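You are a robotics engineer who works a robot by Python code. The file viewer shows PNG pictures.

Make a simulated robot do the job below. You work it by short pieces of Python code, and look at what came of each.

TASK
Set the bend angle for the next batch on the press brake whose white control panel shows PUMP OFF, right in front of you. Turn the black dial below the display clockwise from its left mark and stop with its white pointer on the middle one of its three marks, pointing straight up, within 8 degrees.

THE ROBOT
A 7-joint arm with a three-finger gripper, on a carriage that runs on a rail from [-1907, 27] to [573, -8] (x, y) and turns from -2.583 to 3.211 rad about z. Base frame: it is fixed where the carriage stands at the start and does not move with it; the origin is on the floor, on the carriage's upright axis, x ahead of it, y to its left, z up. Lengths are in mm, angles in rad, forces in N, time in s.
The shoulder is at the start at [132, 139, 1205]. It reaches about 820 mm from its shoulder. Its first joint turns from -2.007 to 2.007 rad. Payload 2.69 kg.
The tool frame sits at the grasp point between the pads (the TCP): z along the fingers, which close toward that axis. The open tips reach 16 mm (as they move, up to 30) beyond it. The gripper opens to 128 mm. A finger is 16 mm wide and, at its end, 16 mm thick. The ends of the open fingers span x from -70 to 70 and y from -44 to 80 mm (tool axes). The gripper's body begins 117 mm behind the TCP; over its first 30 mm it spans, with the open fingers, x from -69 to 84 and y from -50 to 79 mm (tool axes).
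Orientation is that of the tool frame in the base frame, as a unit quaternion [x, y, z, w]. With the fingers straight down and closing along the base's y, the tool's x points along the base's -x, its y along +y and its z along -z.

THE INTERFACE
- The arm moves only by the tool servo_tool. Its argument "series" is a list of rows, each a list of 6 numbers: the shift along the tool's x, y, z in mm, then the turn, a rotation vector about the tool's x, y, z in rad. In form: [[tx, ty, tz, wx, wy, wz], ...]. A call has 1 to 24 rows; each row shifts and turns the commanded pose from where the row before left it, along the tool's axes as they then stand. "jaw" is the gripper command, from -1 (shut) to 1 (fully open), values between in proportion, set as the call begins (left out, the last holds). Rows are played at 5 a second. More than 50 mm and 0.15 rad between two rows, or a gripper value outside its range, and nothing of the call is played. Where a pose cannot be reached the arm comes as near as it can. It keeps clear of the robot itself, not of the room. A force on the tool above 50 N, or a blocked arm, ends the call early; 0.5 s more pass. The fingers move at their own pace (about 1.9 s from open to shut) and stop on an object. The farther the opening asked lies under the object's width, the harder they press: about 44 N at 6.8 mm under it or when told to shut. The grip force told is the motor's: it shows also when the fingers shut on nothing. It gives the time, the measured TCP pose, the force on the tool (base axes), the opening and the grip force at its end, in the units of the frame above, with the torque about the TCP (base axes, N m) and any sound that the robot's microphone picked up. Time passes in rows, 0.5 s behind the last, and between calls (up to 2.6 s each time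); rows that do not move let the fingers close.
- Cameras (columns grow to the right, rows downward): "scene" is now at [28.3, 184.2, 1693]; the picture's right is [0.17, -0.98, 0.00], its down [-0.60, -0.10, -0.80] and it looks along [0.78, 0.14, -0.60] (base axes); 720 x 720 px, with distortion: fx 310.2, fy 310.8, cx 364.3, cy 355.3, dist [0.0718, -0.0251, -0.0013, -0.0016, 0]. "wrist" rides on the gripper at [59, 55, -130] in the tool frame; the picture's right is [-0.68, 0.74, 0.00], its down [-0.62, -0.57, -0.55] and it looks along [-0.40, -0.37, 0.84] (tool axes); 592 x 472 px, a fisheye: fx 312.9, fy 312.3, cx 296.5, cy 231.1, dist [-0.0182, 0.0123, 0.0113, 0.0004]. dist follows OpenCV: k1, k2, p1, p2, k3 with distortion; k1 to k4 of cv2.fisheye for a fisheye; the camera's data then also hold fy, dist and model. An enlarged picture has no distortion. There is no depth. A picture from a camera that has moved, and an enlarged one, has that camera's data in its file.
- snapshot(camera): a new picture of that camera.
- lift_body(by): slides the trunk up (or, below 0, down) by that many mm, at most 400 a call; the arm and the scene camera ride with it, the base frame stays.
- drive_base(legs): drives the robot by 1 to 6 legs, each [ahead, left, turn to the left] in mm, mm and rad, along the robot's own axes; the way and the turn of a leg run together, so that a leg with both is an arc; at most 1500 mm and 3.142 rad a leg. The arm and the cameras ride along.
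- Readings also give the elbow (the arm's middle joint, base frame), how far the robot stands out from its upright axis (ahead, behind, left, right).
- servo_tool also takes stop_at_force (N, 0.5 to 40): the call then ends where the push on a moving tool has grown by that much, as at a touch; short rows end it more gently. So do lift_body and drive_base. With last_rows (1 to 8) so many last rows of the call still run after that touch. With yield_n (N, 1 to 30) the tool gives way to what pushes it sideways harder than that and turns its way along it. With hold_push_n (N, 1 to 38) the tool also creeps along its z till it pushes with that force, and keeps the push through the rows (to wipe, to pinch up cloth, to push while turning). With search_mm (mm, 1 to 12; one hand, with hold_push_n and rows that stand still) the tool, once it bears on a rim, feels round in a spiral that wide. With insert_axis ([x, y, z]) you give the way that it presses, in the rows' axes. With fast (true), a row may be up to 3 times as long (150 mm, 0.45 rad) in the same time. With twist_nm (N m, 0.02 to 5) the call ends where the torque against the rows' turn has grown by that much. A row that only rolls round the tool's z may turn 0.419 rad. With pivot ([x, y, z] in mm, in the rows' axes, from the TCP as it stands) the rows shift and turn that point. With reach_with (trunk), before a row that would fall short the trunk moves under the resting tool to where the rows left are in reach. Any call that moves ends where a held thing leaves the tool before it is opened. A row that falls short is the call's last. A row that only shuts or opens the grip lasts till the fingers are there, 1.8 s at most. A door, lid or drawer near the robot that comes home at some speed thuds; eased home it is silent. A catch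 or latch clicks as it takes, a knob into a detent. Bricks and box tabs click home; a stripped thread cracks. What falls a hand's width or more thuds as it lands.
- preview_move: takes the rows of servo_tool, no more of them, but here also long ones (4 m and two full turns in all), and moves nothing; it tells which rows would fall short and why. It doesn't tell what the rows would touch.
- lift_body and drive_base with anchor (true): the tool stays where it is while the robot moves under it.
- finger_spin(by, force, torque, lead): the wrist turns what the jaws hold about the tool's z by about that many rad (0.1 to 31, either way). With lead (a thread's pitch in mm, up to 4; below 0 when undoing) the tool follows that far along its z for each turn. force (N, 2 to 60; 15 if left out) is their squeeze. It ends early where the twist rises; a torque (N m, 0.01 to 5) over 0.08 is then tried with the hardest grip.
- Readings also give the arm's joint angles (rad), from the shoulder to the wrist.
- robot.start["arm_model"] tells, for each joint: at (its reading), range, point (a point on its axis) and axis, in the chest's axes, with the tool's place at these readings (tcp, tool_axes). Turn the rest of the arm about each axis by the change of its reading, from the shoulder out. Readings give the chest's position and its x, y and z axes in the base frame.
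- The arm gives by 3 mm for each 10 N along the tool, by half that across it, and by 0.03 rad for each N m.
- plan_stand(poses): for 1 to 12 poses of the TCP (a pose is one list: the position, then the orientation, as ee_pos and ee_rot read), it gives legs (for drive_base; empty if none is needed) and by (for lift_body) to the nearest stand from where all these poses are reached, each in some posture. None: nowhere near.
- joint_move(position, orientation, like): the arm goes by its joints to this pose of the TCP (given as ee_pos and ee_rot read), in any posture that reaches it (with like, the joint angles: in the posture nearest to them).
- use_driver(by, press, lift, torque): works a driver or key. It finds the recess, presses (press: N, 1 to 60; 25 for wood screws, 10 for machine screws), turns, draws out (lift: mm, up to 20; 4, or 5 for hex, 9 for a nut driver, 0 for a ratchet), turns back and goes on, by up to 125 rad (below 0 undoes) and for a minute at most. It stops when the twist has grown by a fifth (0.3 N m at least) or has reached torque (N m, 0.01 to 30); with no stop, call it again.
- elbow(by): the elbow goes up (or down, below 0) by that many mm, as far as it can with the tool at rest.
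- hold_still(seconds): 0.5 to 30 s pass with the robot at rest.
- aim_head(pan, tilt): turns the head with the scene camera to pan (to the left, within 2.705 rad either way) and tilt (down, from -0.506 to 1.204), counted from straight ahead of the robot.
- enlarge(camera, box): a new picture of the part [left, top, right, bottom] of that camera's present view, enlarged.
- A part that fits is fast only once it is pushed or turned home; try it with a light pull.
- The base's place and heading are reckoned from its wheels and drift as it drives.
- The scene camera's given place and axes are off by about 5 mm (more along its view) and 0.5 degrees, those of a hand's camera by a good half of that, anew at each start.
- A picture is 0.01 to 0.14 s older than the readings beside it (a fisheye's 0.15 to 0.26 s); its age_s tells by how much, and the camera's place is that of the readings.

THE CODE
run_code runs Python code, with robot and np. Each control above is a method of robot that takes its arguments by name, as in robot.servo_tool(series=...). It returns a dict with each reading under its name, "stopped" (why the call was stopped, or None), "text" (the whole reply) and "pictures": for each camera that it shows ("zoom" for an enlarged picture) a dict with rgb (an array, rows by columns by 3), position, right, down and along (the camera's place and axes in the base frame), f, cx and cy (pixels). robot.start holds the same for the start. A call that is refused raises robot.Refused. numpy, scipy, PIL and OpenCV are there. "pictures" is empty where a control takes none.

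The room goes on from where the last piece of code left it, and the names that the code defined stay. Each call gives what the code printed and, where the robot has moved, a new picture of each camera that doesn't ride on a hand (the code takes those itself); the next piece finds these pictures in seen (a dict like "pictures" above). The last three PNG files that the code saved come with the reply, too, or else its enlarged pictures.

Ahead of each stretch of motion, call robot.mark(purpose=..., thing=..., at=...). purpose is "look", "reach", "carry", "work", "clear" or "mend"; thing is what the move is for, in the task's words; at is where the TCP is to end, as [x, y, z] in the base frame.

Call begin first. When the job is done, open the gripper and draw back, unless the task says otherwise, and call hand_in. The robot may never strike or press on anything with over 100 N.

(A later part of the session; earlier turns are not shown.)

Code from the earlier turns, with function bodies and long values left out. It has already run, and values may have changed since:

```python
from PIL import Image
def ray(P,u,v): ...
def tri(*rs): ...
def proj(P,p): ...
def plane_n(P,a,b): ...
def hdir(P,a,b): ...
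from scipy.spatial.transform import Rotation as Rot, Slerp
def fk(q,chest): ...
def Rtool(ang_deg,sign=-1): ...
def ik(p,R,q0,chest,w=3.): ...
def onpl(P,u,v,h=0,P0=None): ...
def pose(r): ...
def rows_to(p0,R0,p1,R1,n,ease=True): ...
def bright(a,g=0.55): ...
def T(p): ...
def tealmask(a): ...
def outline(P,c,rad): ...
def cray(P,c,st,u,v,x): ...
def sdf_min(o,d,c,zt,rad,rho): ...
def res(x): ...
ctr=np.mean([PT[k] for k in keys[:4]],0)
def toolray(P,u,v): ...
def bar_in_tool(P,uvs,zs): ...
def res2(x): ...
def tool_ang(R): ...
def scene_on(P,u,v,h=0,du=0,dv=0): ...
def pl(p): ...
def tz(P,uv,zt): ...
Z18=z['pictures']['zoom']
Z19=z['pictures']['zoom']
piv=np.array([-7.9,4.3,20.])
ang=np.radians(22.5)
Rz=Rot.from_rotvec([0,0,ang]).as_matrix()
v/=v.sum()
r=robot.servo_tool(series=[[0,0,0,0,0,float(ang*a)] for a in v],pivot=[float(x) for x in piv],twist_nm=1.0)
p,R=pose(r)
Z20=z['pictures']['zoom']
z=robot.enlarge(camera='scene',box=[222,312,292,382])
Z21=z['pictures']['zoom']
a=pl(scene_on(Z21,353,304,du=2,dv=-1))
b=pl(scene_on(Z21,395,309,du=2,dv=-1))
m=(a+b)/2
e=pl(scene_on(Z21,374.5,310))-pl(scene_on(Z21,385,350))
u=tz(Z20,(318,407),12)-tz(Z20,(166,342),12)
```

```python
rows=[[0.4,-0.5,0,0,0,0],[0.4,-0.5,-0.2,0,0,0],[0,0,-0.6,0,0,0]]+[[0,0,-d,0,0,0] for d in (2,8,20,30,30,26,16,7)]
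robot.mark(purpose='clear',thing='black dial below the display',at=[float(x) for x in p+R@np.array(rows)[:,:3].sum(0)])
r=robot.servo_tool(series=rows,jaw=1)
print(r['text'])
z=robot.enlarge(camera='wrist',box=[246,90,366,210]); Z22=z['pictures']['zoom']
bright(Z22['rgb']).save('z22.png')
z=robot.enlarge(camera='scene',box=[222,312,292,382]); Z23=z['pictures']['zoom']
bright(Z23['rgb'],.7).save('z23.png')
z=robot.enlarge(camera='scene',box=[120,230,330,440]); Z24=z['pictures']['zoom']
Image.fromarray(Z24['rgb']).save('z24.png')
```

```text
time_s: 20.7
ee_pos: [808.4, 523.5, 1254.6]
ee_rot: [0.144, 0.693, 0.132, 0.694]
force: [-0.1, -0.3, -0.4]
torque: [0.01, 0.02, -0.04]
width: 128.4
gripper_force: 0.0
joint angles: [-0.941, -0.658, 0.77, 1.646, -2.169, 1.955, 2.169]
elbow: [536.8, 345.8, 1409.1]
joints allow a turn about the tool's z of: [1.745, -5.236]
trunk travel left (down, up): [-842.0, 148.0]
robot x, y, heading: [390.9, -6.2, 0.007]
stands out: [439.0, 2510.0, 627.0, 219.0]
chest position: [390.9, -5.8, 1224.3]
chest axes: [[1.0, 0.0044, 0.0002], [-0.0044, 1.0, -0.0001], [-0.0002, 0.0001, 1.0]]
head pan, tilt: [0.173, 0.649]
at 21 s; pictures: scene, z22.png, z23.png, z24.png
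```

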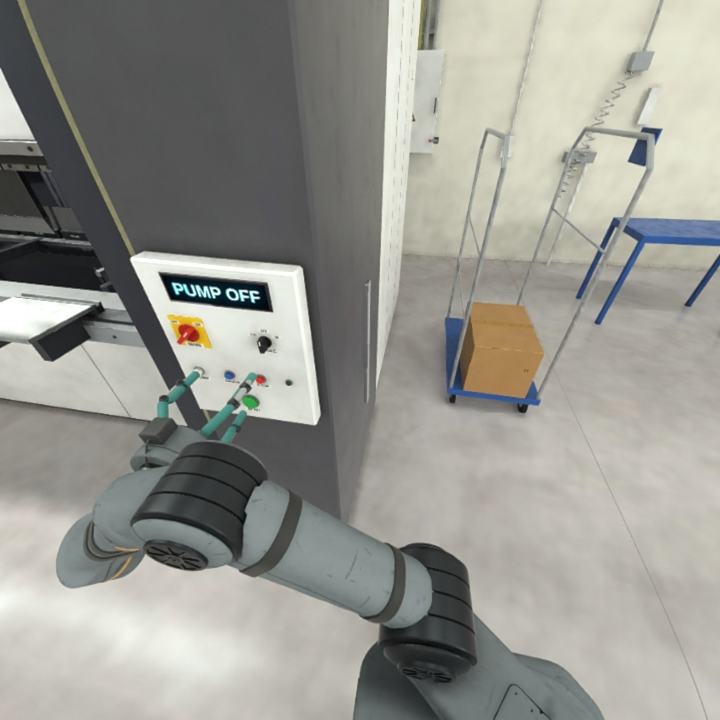

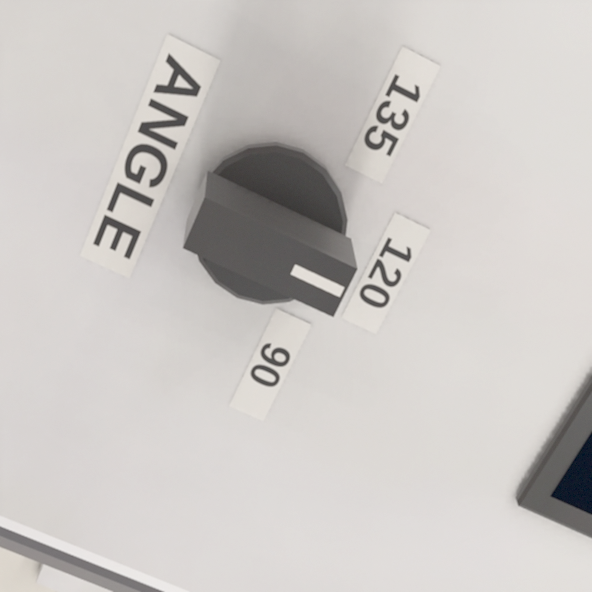

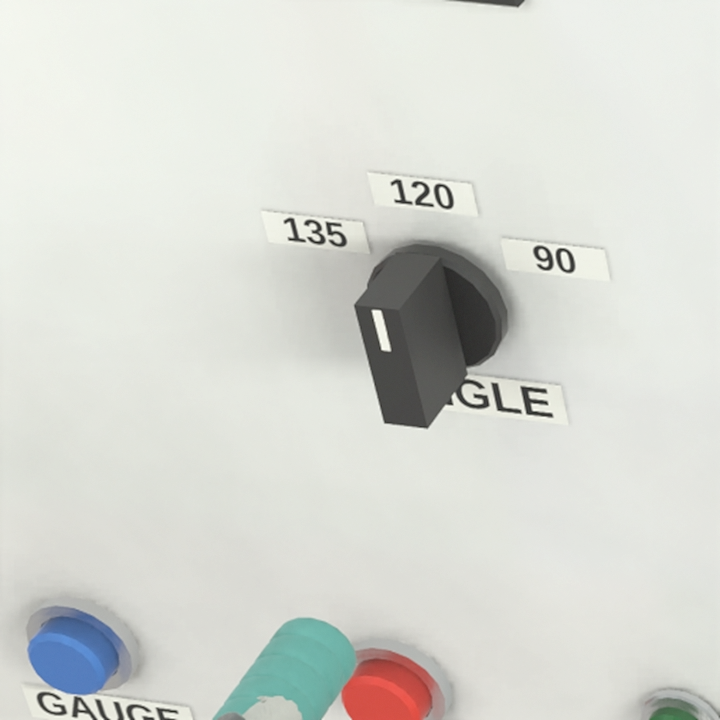

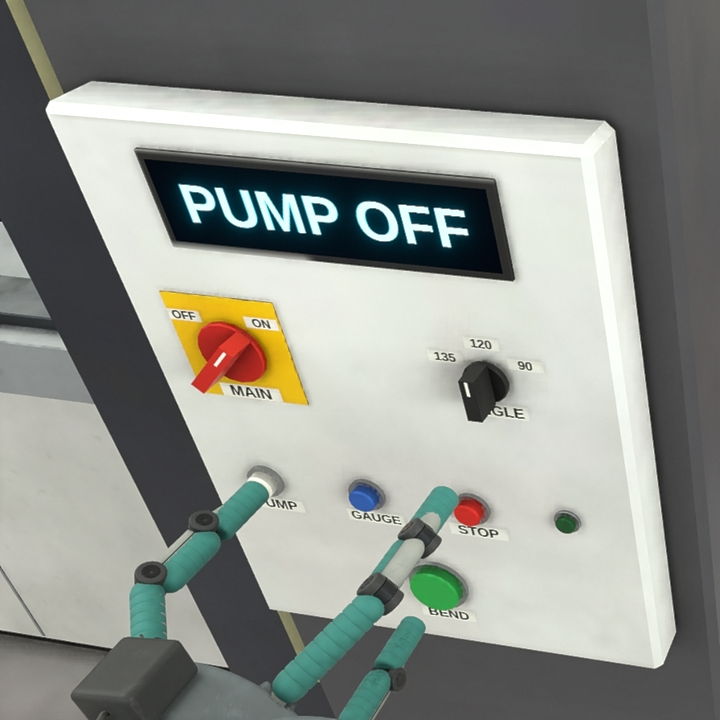

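```python
c=[pl(scene_on(Z23,*uv)) for uv in [(355,305),(397,309),(427,428),(385,423)]]
print('scene',np.degrees(np.arctan2(*(c[0]+c[1]-c[2]-c[3]))))
c=[pl(onpl(Z22,*uv,P0=ctr)) for uv in [(357,268),(334,317),(184,247),(205,198)]]
print('wrist',np.degrees(np.arctan2(*(c[0]+c[1]-c[2]-c[3]))))
```

```text
scene 0.41678494152374324
wrist 0.3531259699307481
at 21 s; pictures: none, as the robot has not moved
```

Request:
hand_in()

```text
Handed in.
```

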